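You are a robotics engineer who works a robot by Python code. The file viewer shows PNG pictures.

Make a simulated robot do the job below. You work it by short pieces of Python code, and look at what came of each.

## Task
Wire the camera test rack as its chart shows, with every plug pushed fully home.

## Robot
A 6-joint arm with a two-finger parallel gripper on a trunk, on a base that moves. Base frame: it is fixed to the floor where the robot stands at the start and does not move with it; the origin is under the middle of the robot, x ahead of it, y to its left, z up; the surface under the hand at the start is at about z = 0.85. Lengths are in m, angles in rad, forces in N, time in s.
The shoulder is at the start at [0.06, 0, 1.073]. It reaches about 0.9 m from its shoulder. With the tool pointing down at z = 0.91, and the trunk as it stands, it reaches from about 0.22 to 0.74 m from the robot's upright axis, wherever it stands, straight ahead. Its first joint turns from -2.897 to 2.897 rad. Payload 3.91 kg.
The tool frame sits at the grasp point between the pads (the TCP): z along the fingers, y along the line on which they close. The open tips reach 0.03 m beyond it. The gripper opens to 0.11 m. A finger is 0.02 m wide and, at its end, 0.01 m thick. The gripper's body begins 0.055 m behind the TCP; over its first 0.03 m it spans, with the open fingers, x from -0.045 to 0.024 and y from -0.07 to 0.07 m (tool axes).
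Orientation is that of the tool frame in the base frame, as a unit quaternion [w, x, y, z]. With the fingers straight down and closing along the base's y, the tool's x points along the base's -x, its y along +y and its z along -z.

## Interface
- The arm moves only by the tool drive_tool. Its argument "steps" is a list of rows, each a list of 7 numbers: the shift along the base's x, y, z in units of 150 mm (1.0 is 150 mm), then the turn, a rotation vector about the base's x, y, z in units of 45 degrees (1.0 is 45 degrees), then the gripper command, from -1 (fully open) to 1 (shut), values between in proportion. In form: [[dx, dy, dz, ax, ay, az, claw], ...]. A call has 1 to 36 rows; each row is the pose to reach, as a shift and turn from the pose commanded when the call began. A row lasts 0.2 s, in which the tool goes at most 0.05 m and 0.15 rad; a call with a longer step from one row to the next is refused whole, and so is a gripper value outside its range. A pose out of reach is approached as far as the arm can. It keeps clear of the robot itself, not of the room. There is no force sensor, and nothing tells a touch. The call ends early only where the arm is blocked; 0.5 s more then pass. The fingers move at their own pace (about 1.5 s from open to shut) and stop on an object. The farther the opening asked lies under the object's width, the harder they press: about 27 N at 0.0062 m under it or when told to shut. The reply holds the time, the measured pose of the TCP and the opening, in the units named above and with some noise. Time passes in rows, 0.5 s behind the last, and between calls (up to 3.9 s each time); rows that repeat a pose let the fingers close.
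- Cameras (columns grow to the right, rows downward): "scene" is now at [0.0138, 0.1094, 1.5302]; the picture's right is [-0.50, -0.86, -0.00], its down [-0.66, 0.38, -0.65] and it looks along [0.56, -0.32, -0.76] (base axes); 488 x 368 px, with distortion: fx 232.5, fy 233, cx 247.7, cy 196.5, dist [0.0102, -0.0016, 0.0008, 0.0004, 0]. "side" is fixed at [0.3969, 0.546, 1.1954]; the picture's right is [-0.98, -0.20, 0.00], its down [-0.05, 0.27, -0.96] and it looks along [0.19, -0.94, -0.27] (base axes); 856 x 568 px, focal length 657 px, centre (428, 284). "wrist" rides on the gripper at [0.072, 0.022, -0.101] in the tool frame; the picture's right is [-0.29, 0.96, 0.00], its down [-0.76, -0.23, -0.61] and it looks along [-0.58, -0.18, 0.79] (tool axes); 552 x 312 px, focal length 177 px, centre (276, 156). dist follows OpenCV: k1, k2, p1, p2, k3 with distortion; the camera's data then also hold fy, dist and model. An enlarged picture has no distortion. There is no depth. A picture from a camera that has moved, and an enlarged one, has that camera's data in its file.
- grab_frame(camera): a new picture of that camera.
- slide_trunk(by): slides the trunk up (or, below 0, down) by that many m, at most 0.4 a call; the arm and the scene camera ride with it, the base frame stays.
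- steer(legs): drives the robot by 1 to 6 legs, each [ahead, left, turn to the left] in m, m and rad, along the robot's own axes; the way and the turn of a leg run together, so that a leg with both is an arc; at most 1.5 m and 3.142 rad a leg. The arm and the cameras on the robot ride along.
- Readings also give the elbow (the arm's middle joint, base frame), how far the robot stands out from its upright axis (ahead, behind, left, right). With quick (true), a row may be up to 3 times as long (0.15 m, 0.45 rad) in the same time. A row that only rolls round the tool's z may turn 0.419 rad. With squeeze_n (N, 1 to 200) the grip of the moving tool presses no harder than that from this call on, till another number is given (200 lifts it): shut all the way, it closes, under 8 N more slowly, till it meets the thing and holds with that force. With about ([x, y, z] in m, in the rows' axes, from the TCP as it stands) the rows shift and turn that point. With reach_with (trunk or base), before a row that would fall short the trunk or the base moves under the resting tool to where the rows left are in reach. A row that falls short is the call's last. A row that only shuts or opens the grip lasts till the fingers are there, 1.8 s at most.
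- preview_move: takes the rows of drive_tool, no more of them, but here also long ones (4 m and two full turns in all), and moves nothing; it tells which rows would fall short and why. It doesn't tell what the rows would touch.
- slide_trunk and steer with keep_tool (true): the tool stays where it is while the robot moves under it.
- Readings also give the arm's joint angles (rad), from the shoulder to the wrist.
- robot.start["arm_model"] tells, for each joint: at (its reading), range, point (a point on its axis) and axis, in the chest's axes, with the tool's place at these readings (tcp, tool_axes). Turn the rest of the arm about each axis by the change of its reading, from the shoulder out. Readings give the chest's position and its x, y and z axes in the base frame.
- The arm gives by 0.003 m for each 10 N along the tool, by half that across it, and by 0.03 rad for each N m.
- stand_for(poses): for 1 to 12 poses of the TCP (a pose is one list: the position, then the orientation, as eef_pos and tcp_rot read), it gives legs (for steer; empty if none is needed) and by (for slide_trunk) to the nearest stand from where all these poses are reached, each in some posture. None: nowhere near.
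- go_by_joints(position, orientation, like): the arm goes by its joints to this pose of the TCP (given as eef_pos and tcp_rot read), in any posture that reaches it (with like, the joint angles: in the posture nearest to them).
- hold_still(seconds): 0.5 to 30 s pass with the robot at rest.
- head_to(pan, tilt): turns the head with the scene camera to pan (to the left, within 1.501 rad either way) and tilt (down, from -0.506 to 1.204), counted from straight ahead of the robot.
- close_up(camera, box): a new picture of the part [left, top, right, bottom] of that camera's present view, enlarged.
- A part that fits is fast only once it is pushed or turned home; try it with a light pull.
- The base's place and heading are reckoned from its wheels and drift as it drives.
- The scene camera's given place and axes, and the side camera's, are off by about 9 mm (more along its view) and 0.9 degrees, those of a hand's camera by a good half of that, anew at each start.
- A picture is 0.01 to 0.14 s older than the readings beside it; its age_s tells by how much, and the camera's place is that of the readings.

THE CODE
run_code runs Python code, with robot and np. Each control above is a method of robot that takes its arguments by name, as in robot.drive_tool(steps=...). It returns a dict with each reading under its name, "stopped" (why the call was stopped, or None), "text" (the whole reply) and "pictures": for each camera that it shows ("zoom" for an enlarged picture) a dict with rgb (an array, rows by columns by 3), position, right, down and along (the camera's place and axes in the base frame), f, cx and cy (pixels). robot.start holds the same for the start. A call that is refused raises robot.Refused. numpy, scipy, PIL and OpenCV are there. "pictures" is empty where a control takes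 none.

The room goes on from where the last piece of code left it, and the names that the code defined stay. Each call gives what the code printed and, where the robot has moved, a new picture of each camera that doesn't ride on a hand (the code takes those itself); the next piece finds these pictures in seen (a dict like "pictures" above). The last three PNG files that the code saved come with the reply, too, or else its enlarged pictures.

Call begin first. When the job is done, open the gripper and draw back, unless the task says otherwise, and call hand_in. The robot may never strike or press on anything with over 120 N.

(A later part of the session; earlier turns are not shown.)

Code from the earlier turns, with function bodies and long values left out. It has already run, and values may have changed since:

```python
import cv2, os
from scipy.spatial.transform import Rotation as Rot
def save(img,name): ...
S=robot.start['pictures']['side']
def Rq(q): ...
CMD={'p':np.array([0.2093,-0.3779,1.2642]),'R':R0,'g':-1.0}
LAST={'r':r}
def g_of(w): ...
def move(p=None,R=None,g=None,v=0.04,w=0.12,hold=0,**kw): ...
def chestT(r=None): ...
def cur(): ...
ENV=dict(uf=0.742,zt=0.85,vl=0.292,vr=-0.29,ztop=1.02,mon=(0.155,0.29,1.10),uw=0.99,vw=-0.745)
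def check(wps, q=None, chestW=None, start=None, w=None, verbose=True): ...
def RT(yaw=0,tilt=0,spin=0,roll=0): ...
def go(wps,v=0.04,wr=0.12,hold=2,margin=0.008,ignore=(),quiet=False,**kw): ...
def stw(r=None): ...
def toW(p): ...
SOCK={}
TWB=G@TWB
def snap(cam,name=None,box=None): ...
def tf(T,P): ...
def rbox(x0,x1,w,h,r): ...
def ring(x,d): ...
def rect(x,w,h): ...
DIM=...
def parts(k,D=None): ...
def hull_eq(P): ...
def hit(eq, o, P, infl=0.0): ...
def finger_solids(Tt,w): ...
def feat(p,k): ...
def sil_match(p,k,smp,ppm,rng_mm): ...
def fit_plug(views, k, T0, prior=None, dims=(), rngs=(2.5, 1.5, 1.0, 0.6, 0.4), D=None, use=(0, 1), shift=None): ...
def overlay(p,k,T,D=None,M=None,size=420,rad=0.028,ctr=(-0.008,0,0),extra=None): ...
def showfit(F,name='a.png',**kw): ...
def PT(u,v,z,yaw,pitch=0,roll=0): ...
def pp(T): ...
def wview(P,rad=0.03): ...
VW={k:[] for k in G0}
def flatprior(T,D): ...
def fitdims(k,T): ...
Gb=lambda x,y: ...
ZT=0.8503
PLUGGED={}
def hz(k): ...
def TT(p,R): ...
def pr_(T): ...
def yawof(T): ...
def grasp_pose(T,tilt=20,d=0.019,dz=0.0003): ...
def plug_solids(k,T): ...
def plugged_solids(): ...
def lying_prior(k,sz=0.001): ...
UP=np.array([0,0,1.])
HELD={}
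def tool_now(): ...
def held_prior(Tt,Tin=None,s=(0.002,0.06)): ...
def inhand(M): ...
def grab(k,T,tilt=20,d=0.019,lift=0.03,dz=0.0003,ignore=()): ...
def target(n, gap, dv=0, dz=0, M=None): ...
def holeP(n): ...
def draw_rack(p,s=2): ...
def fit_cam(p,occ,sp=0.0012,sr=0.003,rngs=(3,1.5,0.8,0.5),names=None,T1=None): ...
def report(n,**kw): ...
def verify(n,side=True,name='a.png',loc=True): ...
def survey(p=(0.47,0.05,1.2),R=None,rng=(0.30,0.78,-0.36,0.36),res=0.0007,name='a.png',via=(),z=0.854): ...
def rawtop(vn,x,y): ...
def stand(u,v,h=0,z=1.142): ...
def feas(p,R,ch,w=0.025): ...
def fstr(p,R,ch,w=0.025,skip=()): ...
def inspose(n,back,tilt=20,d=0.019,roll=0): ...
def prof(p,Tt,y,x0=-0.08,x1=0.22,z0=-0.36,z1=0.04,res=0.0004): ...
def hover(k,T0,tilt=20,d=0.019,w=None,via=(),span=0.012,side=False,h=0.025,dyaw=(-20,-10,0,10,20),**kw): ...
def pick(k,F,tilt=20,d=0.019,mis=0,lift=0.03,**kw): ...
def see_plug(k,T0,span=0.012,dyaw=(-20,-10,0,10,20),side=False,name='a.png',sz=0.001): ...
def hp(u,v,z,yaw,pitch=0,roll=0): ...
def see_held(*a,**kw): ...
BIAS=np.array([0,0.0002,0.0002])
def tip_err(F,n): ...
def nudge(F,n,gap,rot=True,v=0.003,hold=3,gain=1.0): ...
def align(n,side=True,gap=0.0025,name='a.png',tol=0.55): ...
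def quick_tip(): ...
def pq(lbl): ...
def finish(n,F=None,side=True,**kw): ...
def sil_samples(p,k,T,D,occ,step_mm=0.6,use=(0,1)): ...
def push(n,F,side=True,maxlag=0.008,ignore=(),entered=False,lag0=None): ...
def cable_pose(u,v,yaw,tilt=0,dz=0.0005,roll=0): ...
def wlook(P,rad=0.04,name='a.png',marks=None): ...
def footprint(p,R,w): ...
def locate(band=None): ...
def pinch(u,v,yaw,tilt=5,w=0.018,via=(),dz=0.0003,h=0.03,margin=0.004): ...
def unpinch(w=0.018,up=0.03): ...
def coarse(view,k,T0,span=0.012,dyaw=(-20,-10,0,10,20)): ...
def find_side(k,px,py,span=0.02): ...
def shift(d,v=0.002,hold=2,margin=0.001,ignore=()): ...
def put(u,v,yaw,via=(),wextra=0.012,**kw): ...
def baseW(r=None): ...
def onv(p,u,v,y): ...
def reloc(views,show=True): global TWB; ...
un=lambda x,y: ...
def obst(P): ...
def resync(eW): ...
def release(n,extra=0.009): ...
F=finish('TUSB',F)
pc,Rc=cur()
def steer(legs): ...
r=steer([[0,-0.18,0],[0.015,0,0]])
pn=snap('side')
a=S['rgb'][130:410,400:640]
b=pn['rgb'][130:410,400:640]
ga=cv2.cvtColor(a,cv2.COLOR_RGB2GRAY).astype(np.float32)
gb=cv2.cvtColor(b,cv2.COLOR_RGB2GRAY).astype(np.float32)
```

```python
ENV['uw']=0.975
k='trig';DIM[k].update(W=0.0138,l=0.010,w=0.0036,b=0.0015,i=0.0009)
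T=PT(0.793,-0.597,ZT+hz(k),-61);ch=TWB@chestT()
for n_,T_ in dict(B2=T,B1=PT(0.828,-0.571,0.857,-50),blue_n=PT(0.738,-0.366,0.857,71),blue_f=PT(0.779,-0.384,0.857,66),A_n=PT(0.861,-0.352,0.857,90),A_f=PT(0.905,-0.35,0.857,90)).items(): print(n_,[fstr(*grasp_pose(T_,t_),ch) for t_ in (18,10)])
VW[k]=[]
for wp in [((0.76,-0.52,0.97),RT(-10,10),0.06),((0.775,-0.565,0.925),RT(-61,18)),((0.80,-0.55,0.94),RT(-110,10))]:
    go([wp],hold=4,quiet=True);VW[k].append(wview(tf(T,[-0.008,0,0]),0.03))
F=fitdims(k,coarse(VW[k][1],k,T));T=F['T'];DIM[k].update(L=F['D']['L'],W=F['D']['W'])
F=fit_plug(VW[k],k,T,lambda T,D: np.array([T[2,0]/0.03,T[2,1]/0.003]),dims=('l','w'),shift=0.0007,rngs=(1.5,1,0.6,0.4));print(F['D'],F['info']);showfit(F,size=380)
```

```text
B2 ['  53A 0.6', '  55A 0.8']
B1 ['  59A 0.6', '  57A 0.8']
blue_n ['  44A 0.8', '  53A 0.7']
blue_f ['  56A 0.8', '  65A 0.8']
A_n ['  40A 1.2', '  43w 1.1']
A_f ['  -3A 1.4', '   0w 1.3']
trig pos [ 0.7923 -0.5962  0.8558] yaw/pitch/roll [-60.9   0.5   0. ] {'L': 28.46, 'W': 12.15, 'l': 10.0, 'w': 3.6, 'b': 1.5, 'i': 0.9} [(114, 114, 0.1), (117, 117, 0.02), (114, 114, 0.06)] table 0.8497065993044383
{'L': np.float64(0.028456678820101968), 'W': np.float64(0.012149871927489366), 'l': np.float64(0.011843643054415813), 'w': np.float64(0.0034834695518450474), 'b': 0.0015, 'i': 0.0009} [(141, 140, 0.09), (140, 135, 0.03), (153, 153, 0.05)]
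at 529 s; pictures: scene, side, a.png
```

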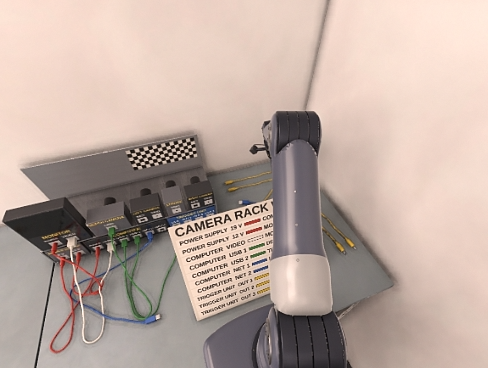

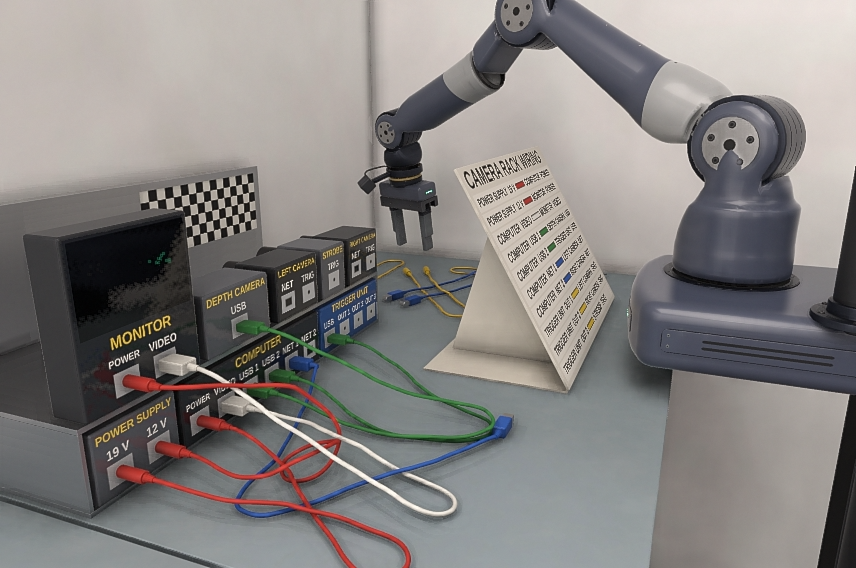

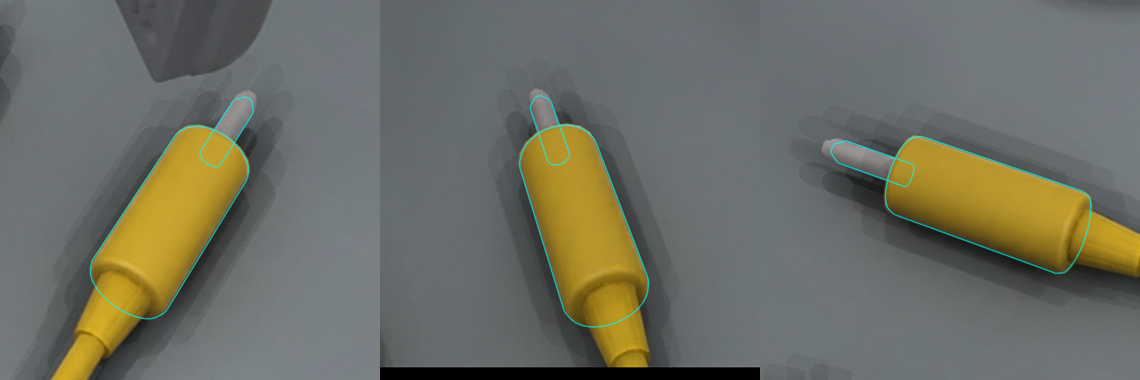

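```python
DIM['trig'].update(L=0.0285,W=0.0121,l=0.0136,w=0.0035,b=0.0018,i=0.0009)
def target(n,gap,dv=0,dz=0,M=None,roll=0):
    k=HELD['k'];c=SOCK[n]['c'];return pr_(PT(c[0]-DIM[k]['l']-gap,c[1]+dv,c[2]+dz,0,0,roll)@np.linalg.inv(HELD['M'] if M is None else M))
def nudge(F,n,gap,rot=True,v=0.003,hold=3,gain=1.0):
    k=HELD['k'];l=DIM[k]['l'];pc,Rc=cur();T=F['T'];t=tf(T,[l,0,0])
    rv=Rot.from_matrix(T[:3,:3].T).as_rotvec() if 'H' in DIM[k] else np.cross(T[:3,0],[1,0,0])
    rv=np.where(abs(rv)>np.radians(0.7),rv,0) if rot else np.zeros(3)
    dR=Rot.from_rotvec(rv);dt=SOCK[n]['c']+BIAS-[gap,0,0]-t;dt[1:]*=gain;p=t+dt+dR.apply(pc-t)
    return go([(p,dR*Rc)],v=v,wr=0.03,hold=hold,margin=0.002,quiet=True)
resync([0.0005,-0.001,0.0005])
F=hover('trig',T,tilt=18,w=0.024,span=0)
pick('trig',F,tilt=18,d=0.021)
go([hp(0.78,-0.52,0.94,-45),hp(0.74,-0.40,0.95,-15),hp(0.725,-0.33,0.93,0),hp(0.715,-0.27,0.915,0)],v=0.015,wr=0.06,hold=3)
F=see_held();HELD['M']=F['M']
for ro in (0,8,-8):
  for g_ in (0.003,-0.0136): print(ro,g_,fstr(*target('OUT3',g_,roll=ro),TWB@chestT(),w=0.012))
```

```text
plug trig pos [ 0.792  -0.597   0.8566] yaw/pitch/roll [-61.1   0.9   0. ] [(113, 113, 0.03)] dz 0.5
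err before last 5 mm [-1.   1.7  0.1]
t 534.3 W [ 0.7772 -0.5723  0.8832] err mm [-0.8 -0.6  1. ] mrad [ 1. -3.  3.] open 0.0243 chest 1.1426
err at grasp [ 0.8 -1.3  0.6]
t 535.5 W [ 0.7773 -0.5721  0.8834] err mm [-0.8 -0.4  1.2] mrad [-1. -3.  3.] open 0.0107 chest 1.1426
t 536.8 W [ 0.7766 -0.5739  0.9121] err mm [-1.5 -2.2 -0.1] mrad [-2.  0.  3.] open 0.0107 chest 1.1426
t 542.7 W [ 0.684  -0.2705  0.9411] err mm [-1.8 -0.4  0.3] mrad [ 4. -2. -5.] open 0.0107 chest 1.1437
held pos [ 0.712  -0.2691  0.9151] yaw/pitch/roll [-0.  -0.5  0.4] [(21, 21, 0.04), (39, 37, 0.04)] cam (128, 128, 0.02) | d 18.4 y -0.1 h -2.3 tilt 18.6 yaw 0.3 roll -0.0 | tool-cmd [-2.   0.7  0.2] rep-cmd [-2.8  0.3 -0.5]
0 0.003    5C 0.2
0 -0.0136    2R 0.2
8 0.003   10C 0.2
8 -0.0136    2R 0.2
-8 0.003    1C 0.3
-8 -0.0136    2R 0.3
at 543 s; pictures: scene, side, a.png
```

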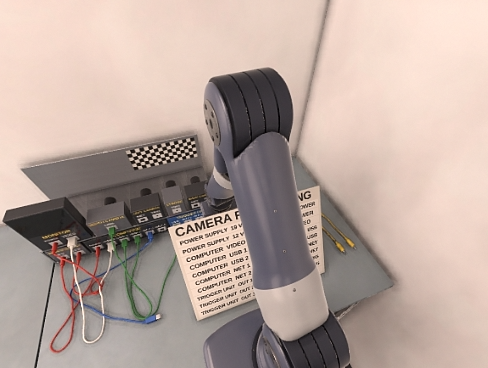

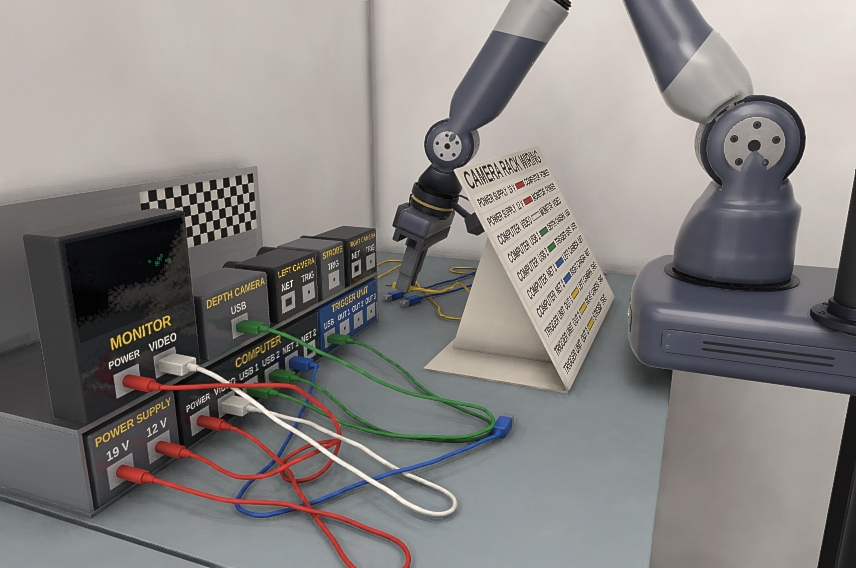

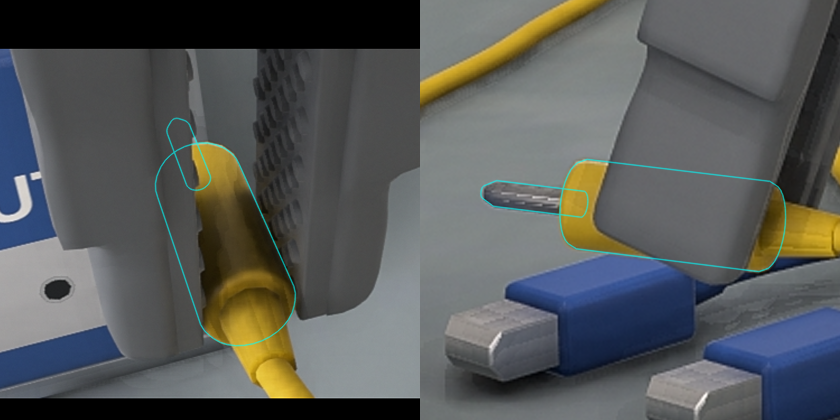

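```python
p,R=target('OUT3',0.005,roll=8)
go([(p+[0.0,-0.01,0.02],R),(p,R)],v=0.008,wr=0.04,hold=4,margin=0.005)
F=align('OUT3',tol=0.6,gap=0.002)
```

```text
t 545.0 W [ 0.6927 -0.2511  0.9046] err mm [-1.1 -1.2  1.6] mrad [-5.  0. -4.] open 0.0107 chest 1.1437
held pos [ 0.7208 -0.246   0.8787] yaw/pitch/roll [-0.  -0.2  7.7] [(18, 16, 0.03), (45, 43, 0.05)] cam (122, 122, 0.01) | d 18.5 y -0.1 h -2.4 tilt 18.4 yaw 0.2 roll 0.0 | tool-cmd [-1.1  0.3  1.5] rep-cmd [-0.9 -1.7  1.5]
  tip err [-2.02  0.14 -0.9 ] [-0.  -0.1  7.8] [(17, 16, 0.04), (44, 42, 0.04)]
  tip err [-1.78  0.57 -0.4 ] [ 0.1 -0.   7.7] [(18, 18, 0.07), (46, 44, 0.05)]
at 547 s; pictures: scene, side, a.png
```

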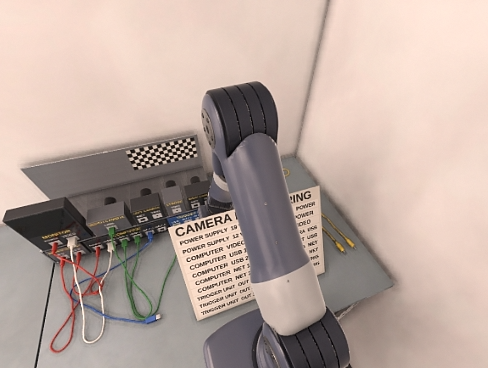

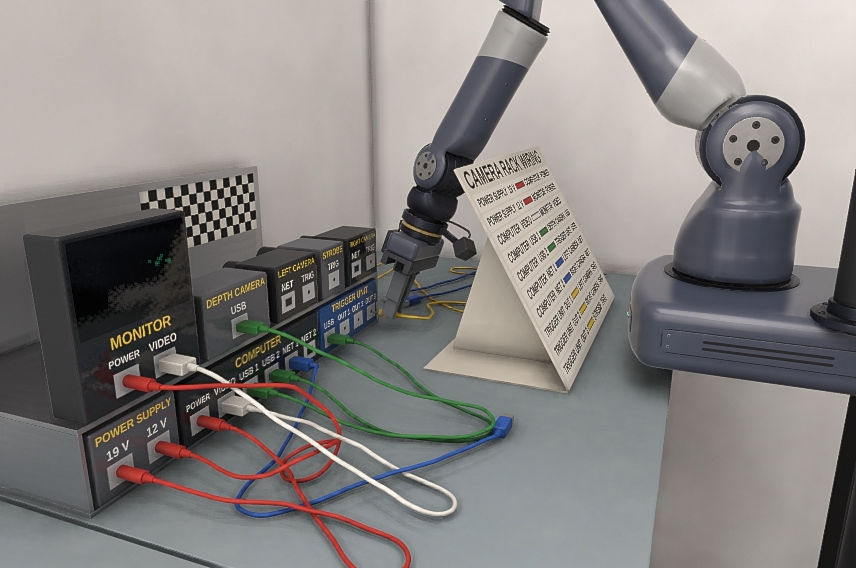

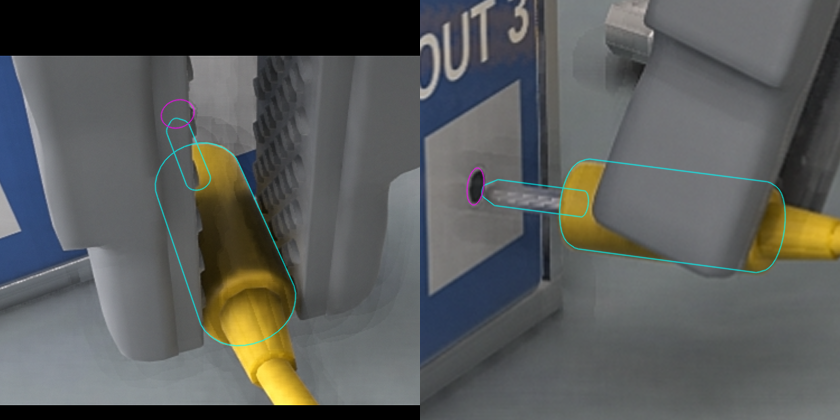

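```python
F=finish('OUT3',F)
```

```text
front-face [-10.5   0.4   0.6]  ypr [ 0.4 -0.2  7.7] [(20, 20, 0.04), (38, 36, 0.04)] | d 18.5 y -0.1 h -2.4 tilt 18.2 yaw -0.3 roll 0.0 | tool-cmd [-2.2  0.7  1.1] open 0.0107
  front-face [0.4 0.  0.3]  ypr [-0.3 -0.6  8. ] [(17, 16, 0.04), (28, 27, 0.06)] | d 18.4 y -0.0 h -2.3 tilt 18.1 yaw 0.6 roll -0.0 | tool-cmd [0.5 0.4 0.7] open 0.0107
  gap/lag mm: -10.5/1.3 -6.0/2.0 -4.3/4.7 -0.4/4.2 0.4/5.0 0.5/6.5 0.4/-1.3
OUT3 front-face mm [ 0.66  0.14 -0.23] ypr [-0.2 -0.1  0. ] [(78, 78, 0.06), (63, 47, 0.07)] (116, 116, 0.02)
at 561 s; pictures: scene, side, a.png
```

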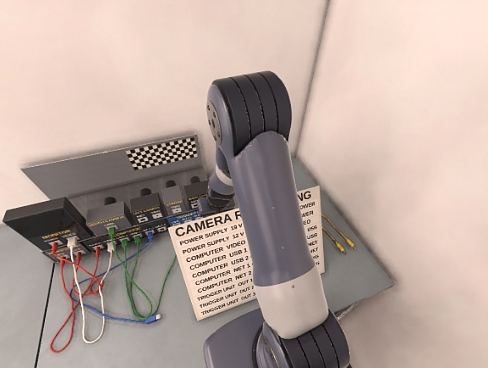

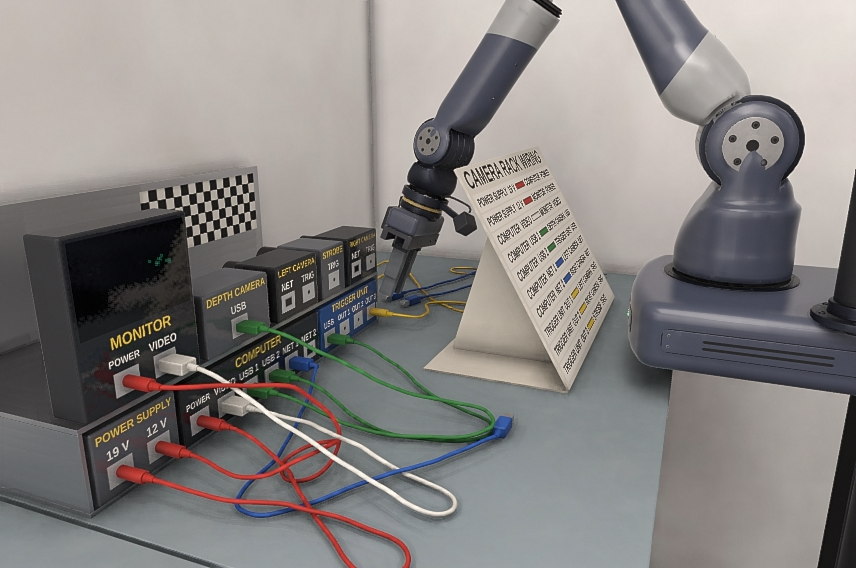

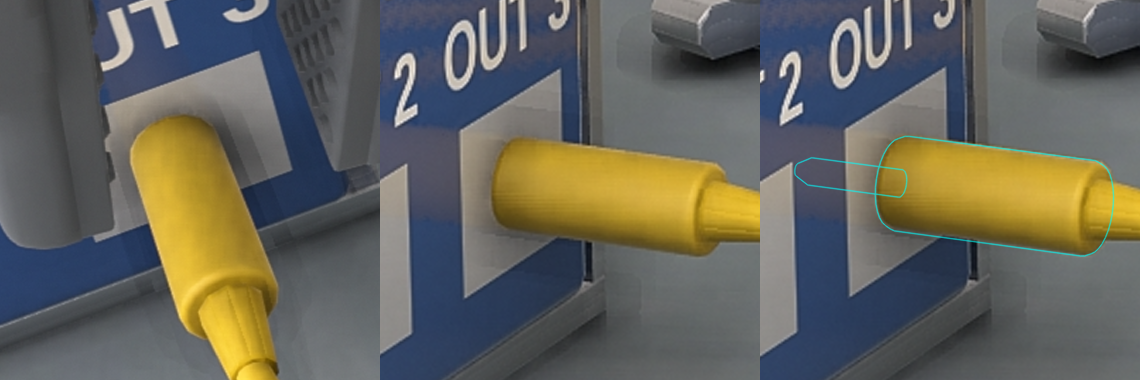

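```python
def survR(**kw):
    pc,Rc=cur()
    return survey((0.655,-0.47,1.17),RT(0,-3),via=[(np.r_[pc[:2],max(pc[2],1.06)],Rc),((0.69,-0.36,1.17),RT(0,5))],rng=(0.56,0.98,-0.75,-0.15),res=0.0006,**kw)
im=survR()
```

```text
Traceback (most recent call last):
  File "code92", line 4, in <module>
    im=survR()
  File "code92", line 3, in survR
    return survey((0.655,-0.47,1.17),RT(0,-3),via=[(np.r_[pc[:2],max(pc[2],1.06)],Rc),((0.69,-0.36,1.17),RT(0,5))],rng=(0.56,0.98,-0.75,-0.15),res=0.0006,**kw)
  File "code36", line 4, in survey
    go(list(via)+[(p,R,0.11)],hold=3,quiet=True)
    ~~^^^^^^^^^^^^^^^^^^^^^^^^^^^^^^^^^^^^^^^^^^
  File "code13", line 58, in go
    if bad or c['e']>0.002 or c['dq']>0.6: raise RuntimeError('unsafe path %s ikerr %.4f dq %.2f q %s'%(bad,c['e'],c['dq'],np.round(c['q'],2)))
                                           ^^^^^^^^^^^^^^^^^^^^^^^^^^^^^^^^^^^^^^^^^^^^^^^^^^^^^^^^^^^^^^^^^^^^^^^^^^^^^^^^^^^^^^^^^^^^^^^^^^^^
RuntimeError: unsafe path {'cam-chart': 5.6} ikerr 0.0000 dq 0.08 q [ 0.36  0.47  1.33 -0.02  1.39 -0.37]
at 561 s; pictures: none, as the robot has not moved
```

```python
def survR(**kw):
    pc,Rc=cur()
    return survey((0.66,-0.47,1.17),RT(0,-3),via=[(pc+0.04*UP,Rc),((max(pc[0],0.70),pc[1],1.07),RT(0,8)),((0.70,-0.36,1.17),RT(0,5))],rng=(0.56,0.98,-0.75,-0.15),res=0.0006,**kw)
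im=survR()
```

```text
at 564 s; pictures: scene, side, a.png
```

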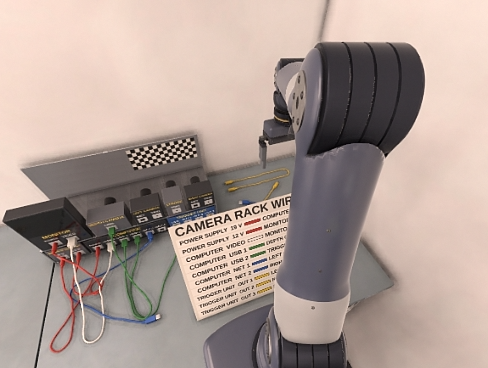

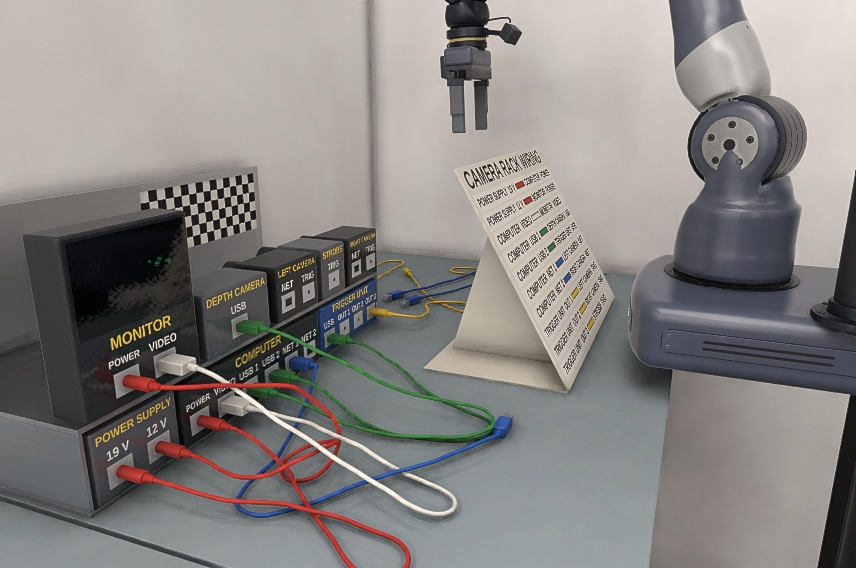

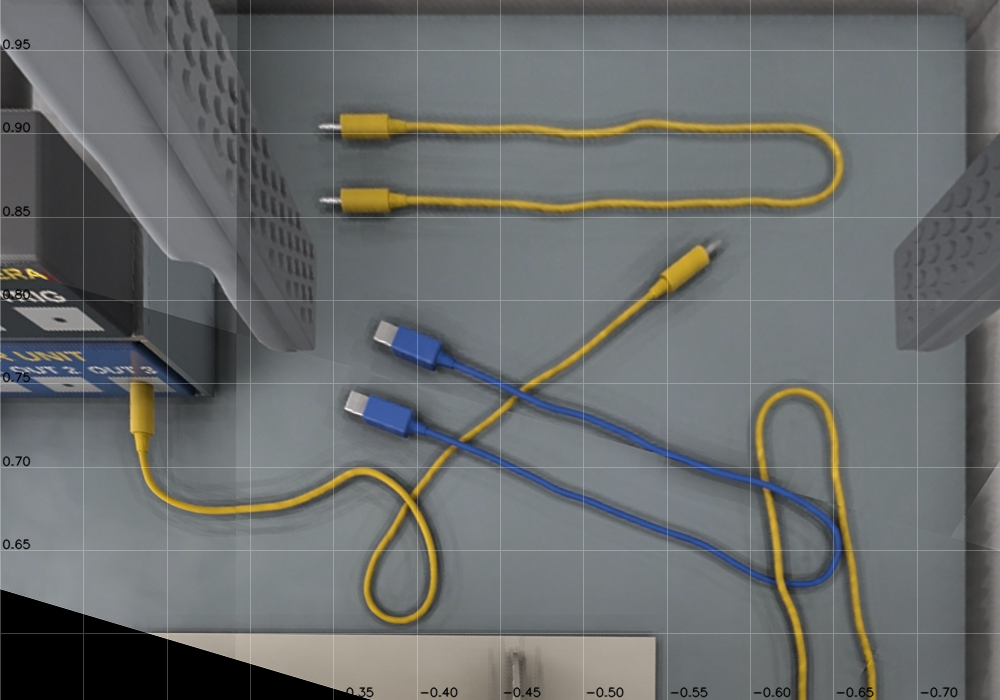

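```python
pc,Rc=cur()
p,R=cable_pose(0.7455,-0.627,-90,5)
up=[(p+[0,0.0,0.05],R),(p+[0.0,0.0,0.2],RT(-70,12)),(p+[0.01,0.0,0.345],RT(-50,25))]
c=check([((0.72,-0.55,1.08),RT(-45,5)),(p+0.03*UP,R),(p,R)]+up,w=0.02)
go([((0.72,-0.55,1.08),RT(-45,5),0.02),(p+0.03*UP,R)],hold=3)
wlook((0.7455,-0.627,0.853),marks=footprint(p,R,0.02))
```

```text
check: ikerr 0.0000 dq 0.09 lim 0.65 {'fing-table': 1, 'arm-chart': 44} q [ 0.5   0.63  0.97 -0.17  1.13  0.41]
t 567.5 W [ 0.7448 -0.6264  0.9129] err mm [-0.7 -2.1  1.3] mrad [-1. -3. -0.] open 0.0199 chest 1.1425
at 567 s; pictures: scene, side, a.png
```

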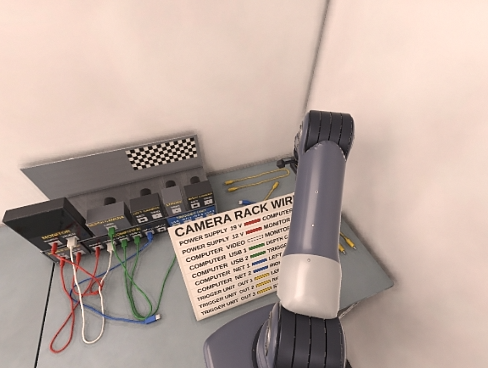

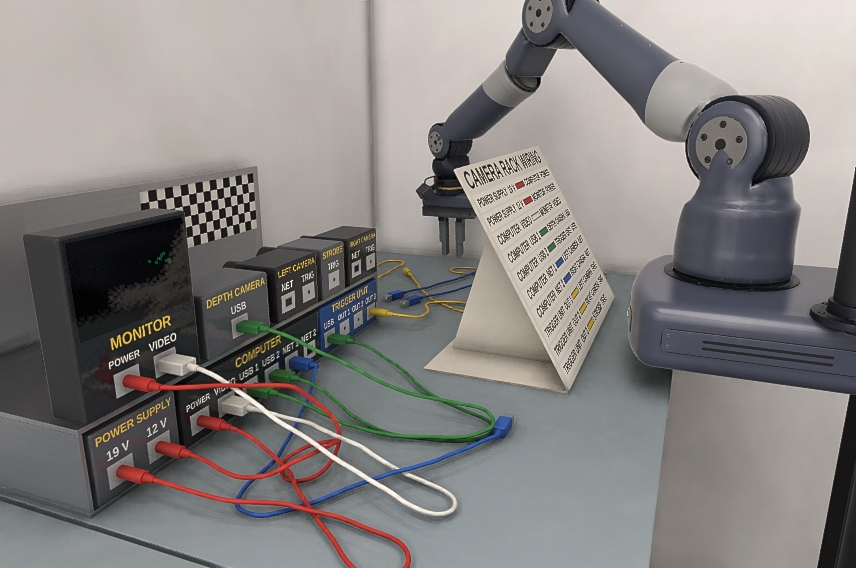

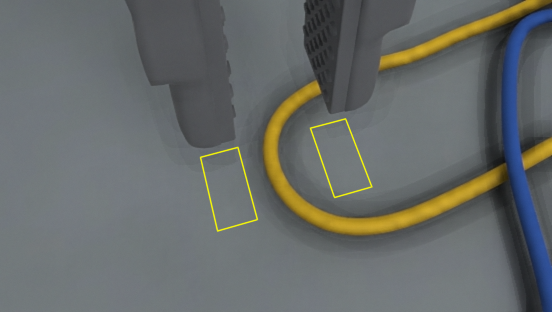

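```python
p,R=pinch(0.7455,-0.627,-90,w=0.02)
go([(p+[0.01,0.0,0.05],R),(p+[0.04,0.0,0.2],RT(-70,15)),(p+[0.045,0.01,0.335],RT(-50,28))],v=0.012,wr=0.05,hold=5,ignore=('fing-table',))
save(snap('side',box=[290,30,590,330])['rgb'],'a.png')
pw=toW(snap('wrist'));save(cv2.resize(pw['rgb'][::-1,::-1][100:],None,fx=1.6,fy=1.6,interpolation=cv2.INTER_CUBIC),'b.png')
```

```text
pinch opening 0.003
t 578.3 W [ 0.7898 -0.6158  1.217 ] err mm [-0.7 -1.4  0.6] mrad [ 3.  2. -6.] open 0.0032 chest 1.1425
at 579 s; pictures: scene, side, a.png, b.png
```

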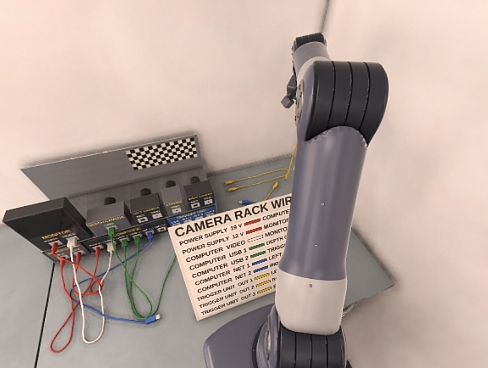

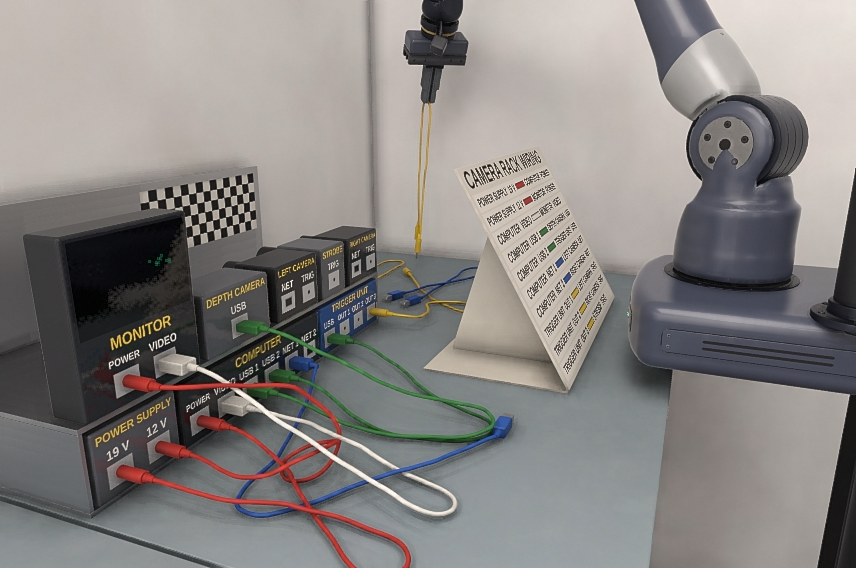

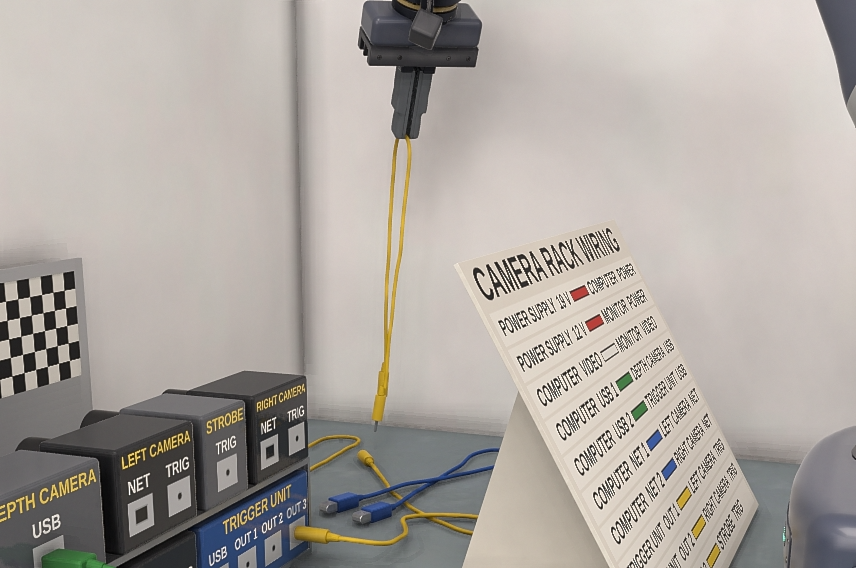

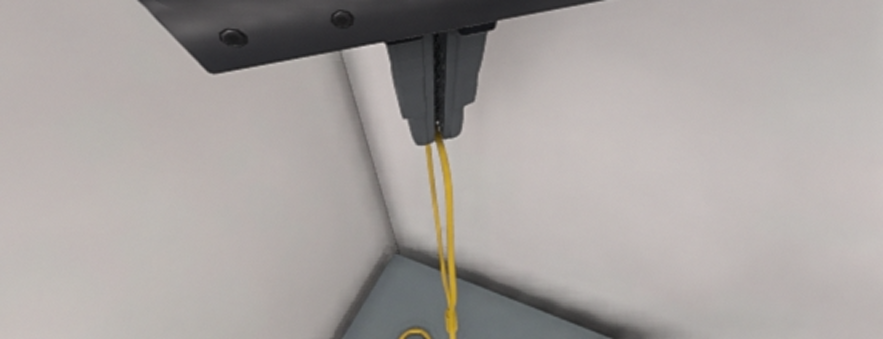

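```python
def tipP(P,R): return (np.array(P,float)-0.03*R.as_matrix()[:,2],R)
A0=np.array([0.83,-0.622,ZT]);dr=np.array([-0.975,-0.222,0]);wps=[]
for ang,rad,R_ in [(90,0.325,RT(-55,28)),(80,0.31,RT(-60,25)),(68,0.30,RT(-70,20)),(55,0.295,RT(-80,12)),(40,0.30,RT(-90,6)),(25,0.305,RT(-90,3)),(12,0.31,RT(-90,3)),(2,0.315,RT(-90,3))]:
    a_=np.radians(ang);wps.append(tipP(A0+rad*(np.cos(a_)*dr+np.sin(a_)*UP),R_))
print(np.round(wps[-1][0],3));check(wps)
go(wps,v=0.012,wr=0.05,hold=3);unpinch(0.02,0.04)
pc,Rc=cur()
im=survey((0.66,-0.50,1.17),RT(0,-3),via=[((0.60,-0.68,1.05),Rc),((0.70,-0.62,1.15),RT(-45,0))],rng=(0.50,0.98,-0.75,-0.2),res=0.0006)
```

```text
[ 0.523 -0.69   0.891]
  check: ikerr 0.0000 dq 0.07 lim 0.76 {'fing-table': 10, 'hand-wall': 12, 'arm-wall': 16, 'cam-chart': 28} q [ 0.91  0.96  1.5  -0.05  0.64  0.69]
t 590.7 W [ 0.5217 -0.6912  0.8922] err mm [-1.3 -0.8  1. ] mrad [-5.  5.  1.] open 0.0032 chest 1.1421
at 598 s; pictures: scene, side, a.png
```

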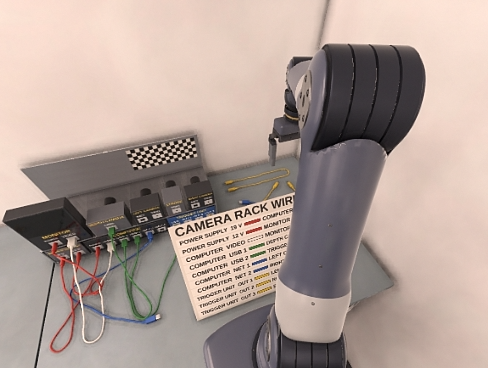

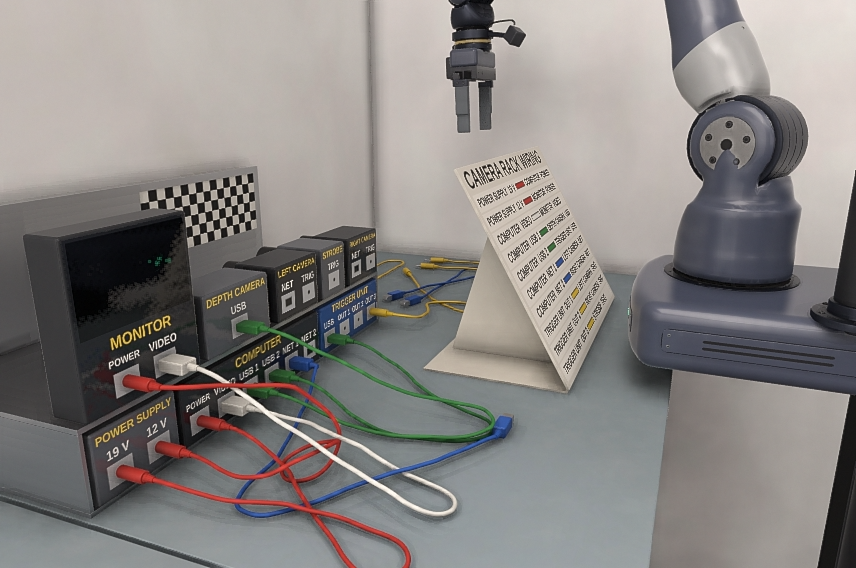

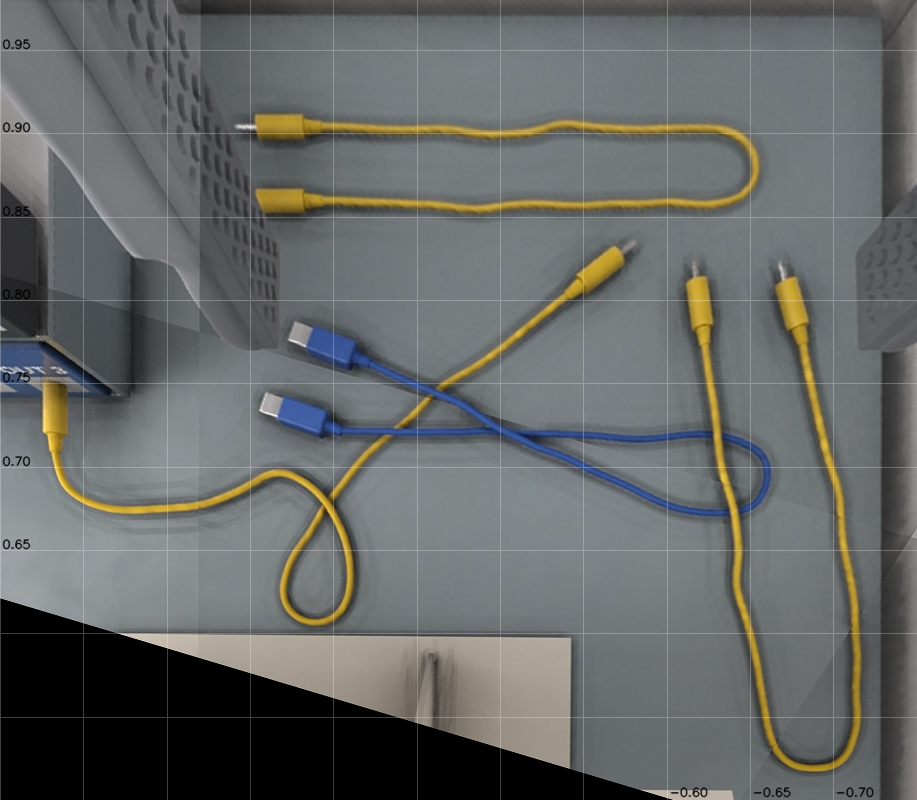

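```python
F=hover('net',PT(0.737,-0.368,ZT+hz('net'),71),w=0.026,span=0.008,dyaw=(-5,0,5),via=[((0.72,-0.45,1.08),RT(40,10),0.03)],side=True)
pick('net',F,d=0.020)
p,R=target('NET2',0.008)
wps=[tipP((0.715,-0.37,0.92),RT(40,14)),tipP((0.69,-0.33,0.93),RT(0,8)),tipP((0.688,-0.10,0.93),RT(0,8)),tipP((0.685,-0.068,0.915),RT(0,16)),(p,R)]
check(wps);go(wps,v=0.015,wr=0.06,hold=4)
F=align('NET2',tol=0.7)
```

```text
plug net pos [ 0.7336 -0.3691  0.856 ] yaw/pitch/roll [70.4  0.1  0.1] [(131, 114, 0.03), (92, 91, 0.03)] dz -0.5
err before last 5 mm [-0.9 -1.7  1.5]
t 604.4 W [ 0.7221 -0.3978  0.882 ] err mm [-2.  -1.4  0.8] mrad [ 4. -2.  0.] open 0.0263 chest 1.1418
err at grasp [-0.8 -1.5 -0.5]
t 605.3 W [ 0.7226 -0.3978  0.882 ] err mm [-1.5 -1.4  0.8] mrad [ 3. -3.  2.] open 0.014 chest 1.1418
t 606.6 W [ 0.7241 -0.3959  0.9111] err mm [ 0.1  0.5 -0.1] mrad [3. 2. 1.] open 0.014 chest 1.1418
  check: ikerr 0.0000 dq 0.16 lim 0.96 {'arm-chart': 10, 'fing-table': 21, 'cam-chart': 25, 'hand-rack': 27} q [-0.57  0.93  1.59 -0.53  0.37  1.03]
t 617.4 W [ 0.6871 -0.0698  0.9037] err mm [-0.4 -1.5  1. ] mrad [-0.  1. -3.] open 0.014 chest 1.1415
held pos [ 0.7162 -0.069   0.8796] yaw/pitch/roll [-0.1  0.5 -0.8] [(67, 67, 0.04), (36, 35, 0.04)] cam (218, 218, 0.02) | d 19.2 y 0.0 h -3.5 tilt 20.7 yaw 0.2 roll 0.9 | tool-cmd [-0.8 -0.7  1.8] rep-cmd [0.9 0.1 1.5]
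  tip err [-3.19  0.63  0.15] [-0.1  0.2  0.5] [(67, 67, 0.04), (33, 32, 0.04)]
at 619 s; pictures: scene, side, a.png
```

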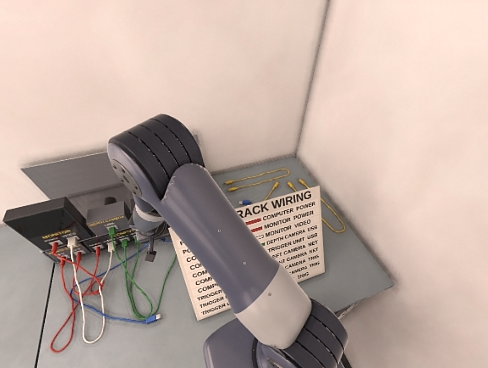

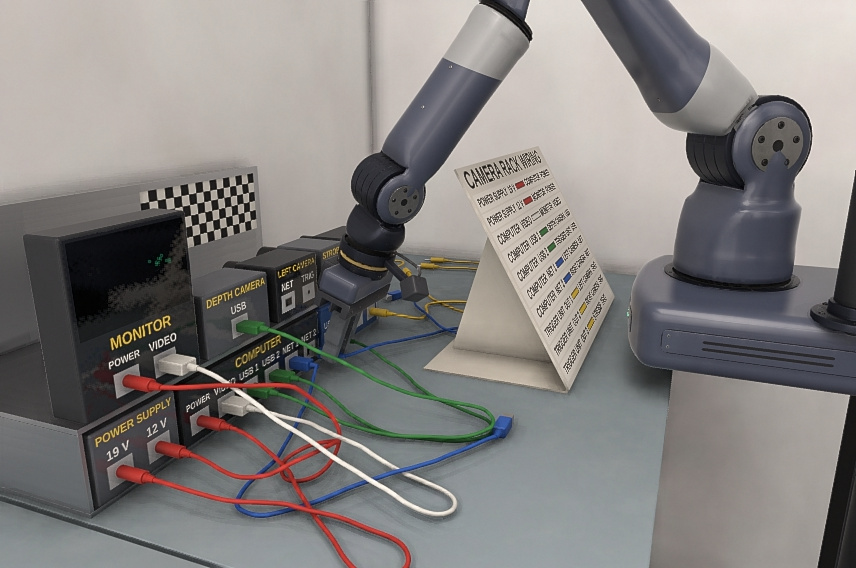

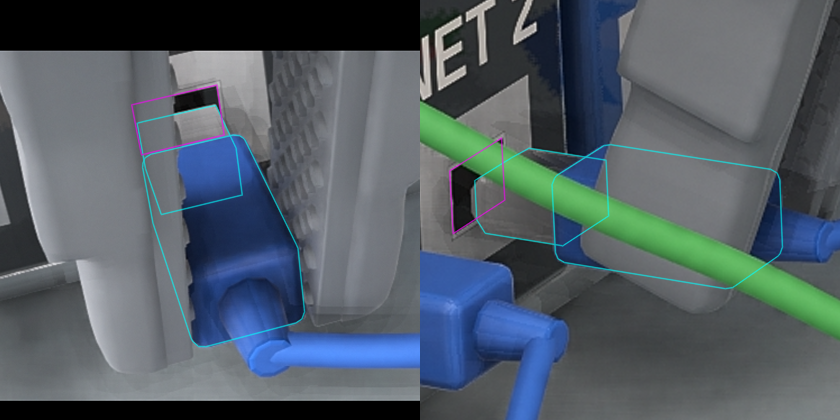

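```python
F=finish('NET2',F)
if 'NET2' in PLUGGED:
    save(F['img'][:,:760],'b.png');pc,Rc=cur()
    im=survey((0.66,-0.36,1.17),RT(0,-3),via=[(pc+0.04*UP,Rc),((0.70,pc[1],1.07),RT(0,8)),((0.70,-0.2,1.17),RT(0,5))],rng=(0.56,0.95,-0.73,-0.05),res=0.0007)
```

```text
front-face [-9.4 -0.1  0.1]  ypr [-0.   0.1  0.6] [(67, 67, 0.05), (34, 34, 0.03)] | d 19.2 y -0.1 h -3.5 tilt 20.4 yaw 0.2 roll 0.3 | tool-cmd [-2.5 -0.8  1.4] open 0.0140
  front-face [-0.3  0.   0. ]  ypr [-0.1  0.   0.2] [(67, 67, 0.04), (34, 33, 0.03)] | d 19.2 y -0.0 h -3.6 tilt 20.6 yaw 0.0 roll 0.6 | tool-cmd [-0.1 -0.6  1.3] open 0.0140
  gap/lag mm: -9.4/0.9 -6.1/2.5 -2.4/3.5 -0.3/3.5 -0.2/5.0 -0.3/-1.5
NET2 front-face mm [-0.27  0.15  0.1 ] ypr [ 0.3 -0.1  1.3] [(120, 112, 0.04), (116, 108, 0.05)] (195, 195, 0.03)
at 635 s; pictures: scene, side, b.png, a.png
```

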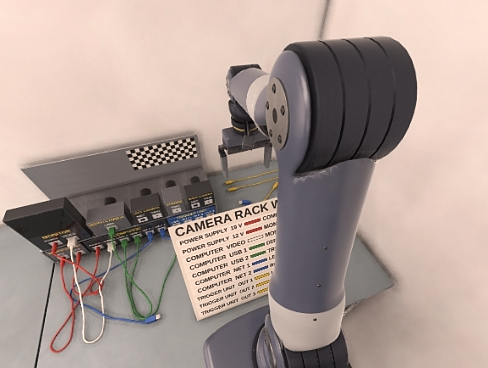

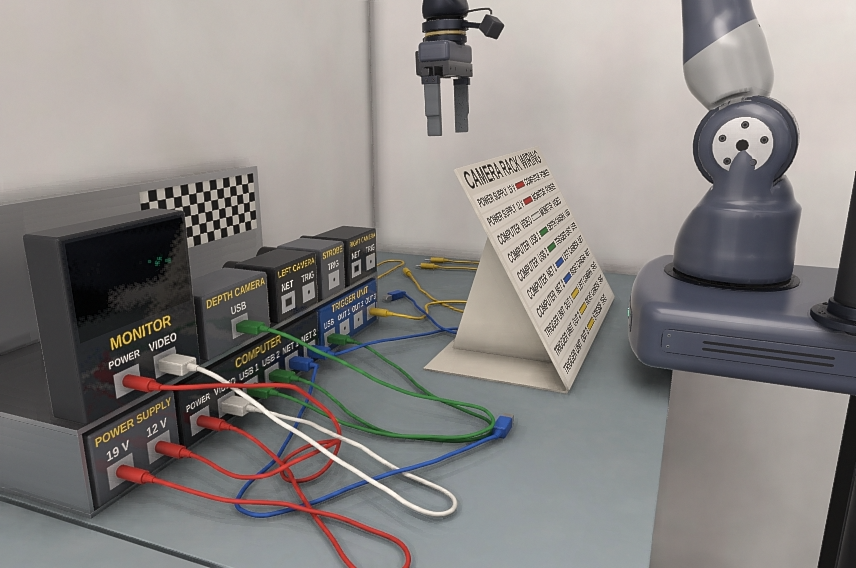

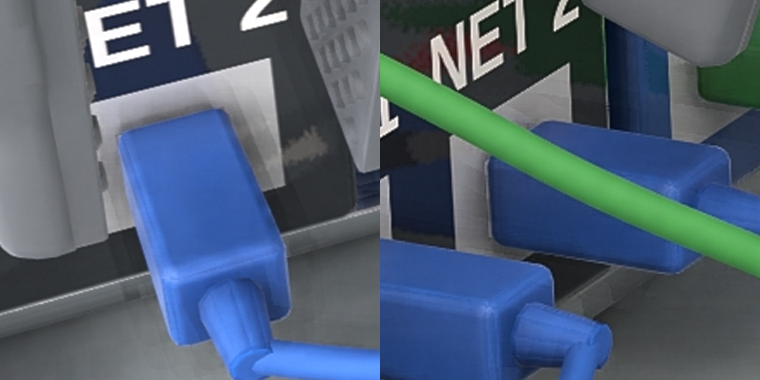

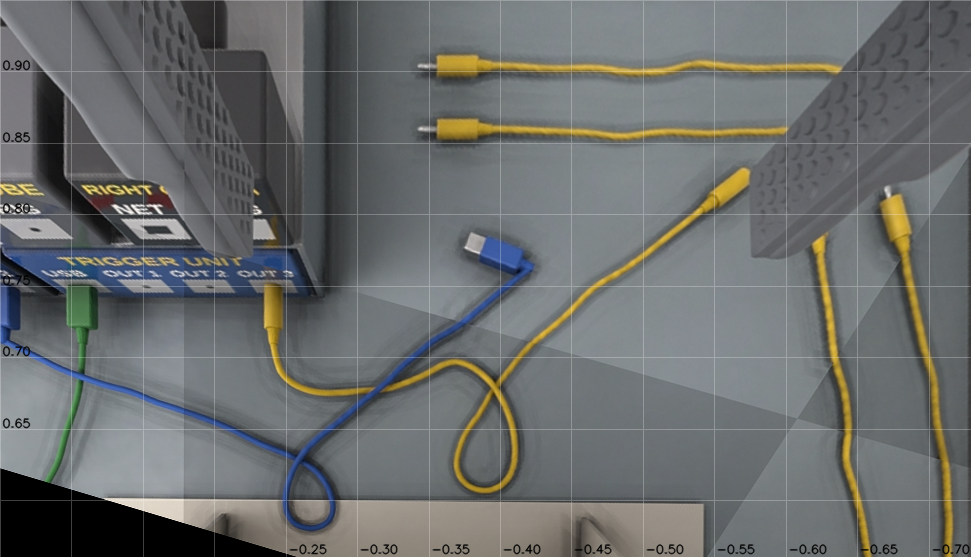

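```python
T=PT(0.860,-0.355,ZT+hz('trig'),90)
F=hover('trig',T,tilt=18,w=0.026,span=0.008,dyaw=(-5,0,5),via=[((0.78,-0.42,1.10),RT(45,10),0.03)])
pick('trig',F,tilt=18,d=0.022)
wps=[hp(0.84,-0.37,0.96,80),hp(0.77,-0.39,0.98,35),hp(0.73,-0.33,0.95,0),hp(0.718,-0.29,0.92,0)]
check(wps);go(wps,v=0.015,wr=0.06,hold=3)
F=see_held();HELD['M']=F['M']
for ro in (0,-6):
  for g_ in (0.003,-0.0136): print(ro,g_,fstr(*target('OUT2',g_,roll=ro),TWB@chestT(),w=0.012))
```

```text
plug trig pos [ 0.8581 -0.3565  0.8564] yaw/pitch/roll [90.3  0.6  0. ] [(113, 113, 0.05)] dz 0.2
err before last 5 mm [-1.8 -2.2  1.8]
t 642.3 W [ 0.858  -0.3854  0.8842] err mm [-1.5  0.9  3.3] mrad [ 2.  4. -1.] open 0.0258 chest 1.1429
err at grasp [ 0.9 -0.7  0.5]
t 643.5 W [ 0.8581 -0.385   0.8844] err mm [-1.5  1.3  3.5] mrad [ 2.  4. -1.] open 0.0106 chest 1.1429
t 644.8 W [ 0.8594 -0.3871  0.9125] err mm [-0.1 -0.8  1.6] mrad [ 2.  4. -1.] open 0.0106 chest 1.1429
  check: ikerr 0.0000 dq 0.21 lim 0.70 {'arm-chart': 24, 'cam-chart': 24, 'hand-rack': 32, 'fing-rack': 36} q [-0.04  0.72  1.82 -0.03  0.27  0.06]
t 653.0 W [ 0.6839 -0.2904  0.9463] err mm [-1.8 -0.3  0.3] mrad [-3. -3. -2.] open 0.0106 chest 1.1429
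held pos [ 0.7154 -0.2897  0.9212] yaw/pitch/roll [0.  0.3 0.2] [(21, 21, 0.04), (49, 46, 0.07)] cam (166, 164, 0.03) | d 22.1 y -0.1 h -2.8 tilt 19.0 yaw 0.2 roll 0.0 | tool-cmd [-2.   0.1  0.9] rep-cmd [-2.9 -1.5  0.8]
0 0.003    9A 0.2
0 -0.0136    7R 0.3
-6 0.003    8A 0.3
-6 -0.0136    7R 0.3
at 653 s; pictures: scene, side, a.png
```

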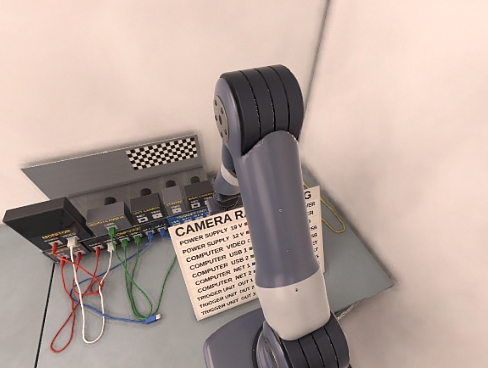

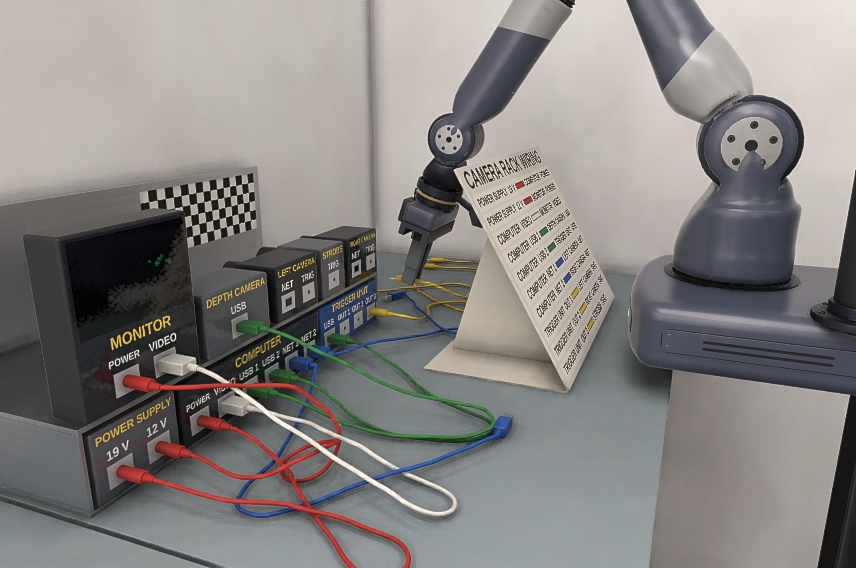

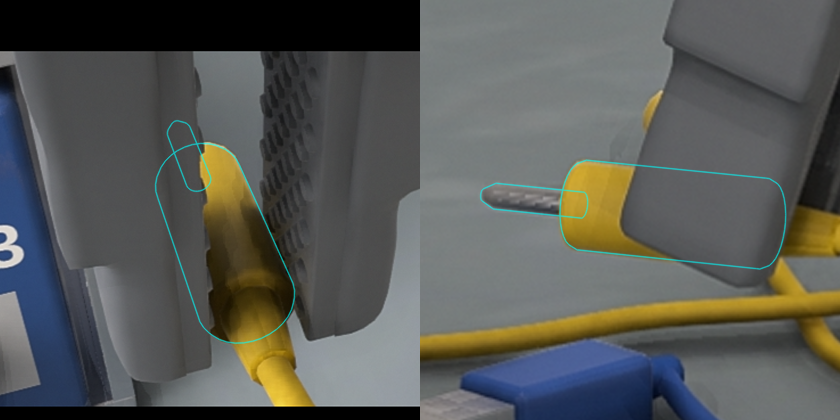

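```python
resync([-0.0012,-0.0003,0.0008])
p,R=target('OUT2',0.0045)
wps=[tipP((0.697,-0.29,0.915),RT(0,12)),tipP((0.697,-0.204,0.915),RT(0,12)),(p+[0,0,0.018],R),(p,R)]
check(wps);go(wps,v=0.01,wr=0.04,hold=4,margin=0.005)
F=align('OUT2',tol=0.6,gap=0.002)
```

```text
check: ikerr 0.0000 dq 0.15 lim 0.88 {'arm-chart': 9, 'cam-chart': 9, 'hand-rack': 19, 'fing-table': 21} q [-0.26  0.86  1.76 -0.38  0.22  0.61]
t 658.1 W [ 0.6899 -0.2046  0.9009] err mm [-0.7 -0.4 -1.7] mrad [-5. -1. -3.] open 0.0106 chest 1.1428
held pos [ 0.7226 -0.2037  0.8764] yaw/pitch/roll [-0.1 -0.7 -0.2] [(18, 18, 0.03), (38, 37, 0.06)] cam (123, 123, 0.03) | d 22.3 y -0.0 h -2.7 tilt 18.3 yaw 0.2 roll 0.0 | tool-cmd [-0.   0.5 -0.7] rep-cmd [-0.6 -1.1  0.2]
  tip err [-1.99 -0.8  -0.53] [ 0.2 -0.4 -0.2] [(15, 15, 0.07), (35, 28, 0.1)]
  tip err [-2.13  0.2  -0.3 ] [ 0.1 -0.4 -0.2] [(15, 15, 0.05), (38, 32, 0.07)]
at 660 s; pictures: scene, side, a.png
```

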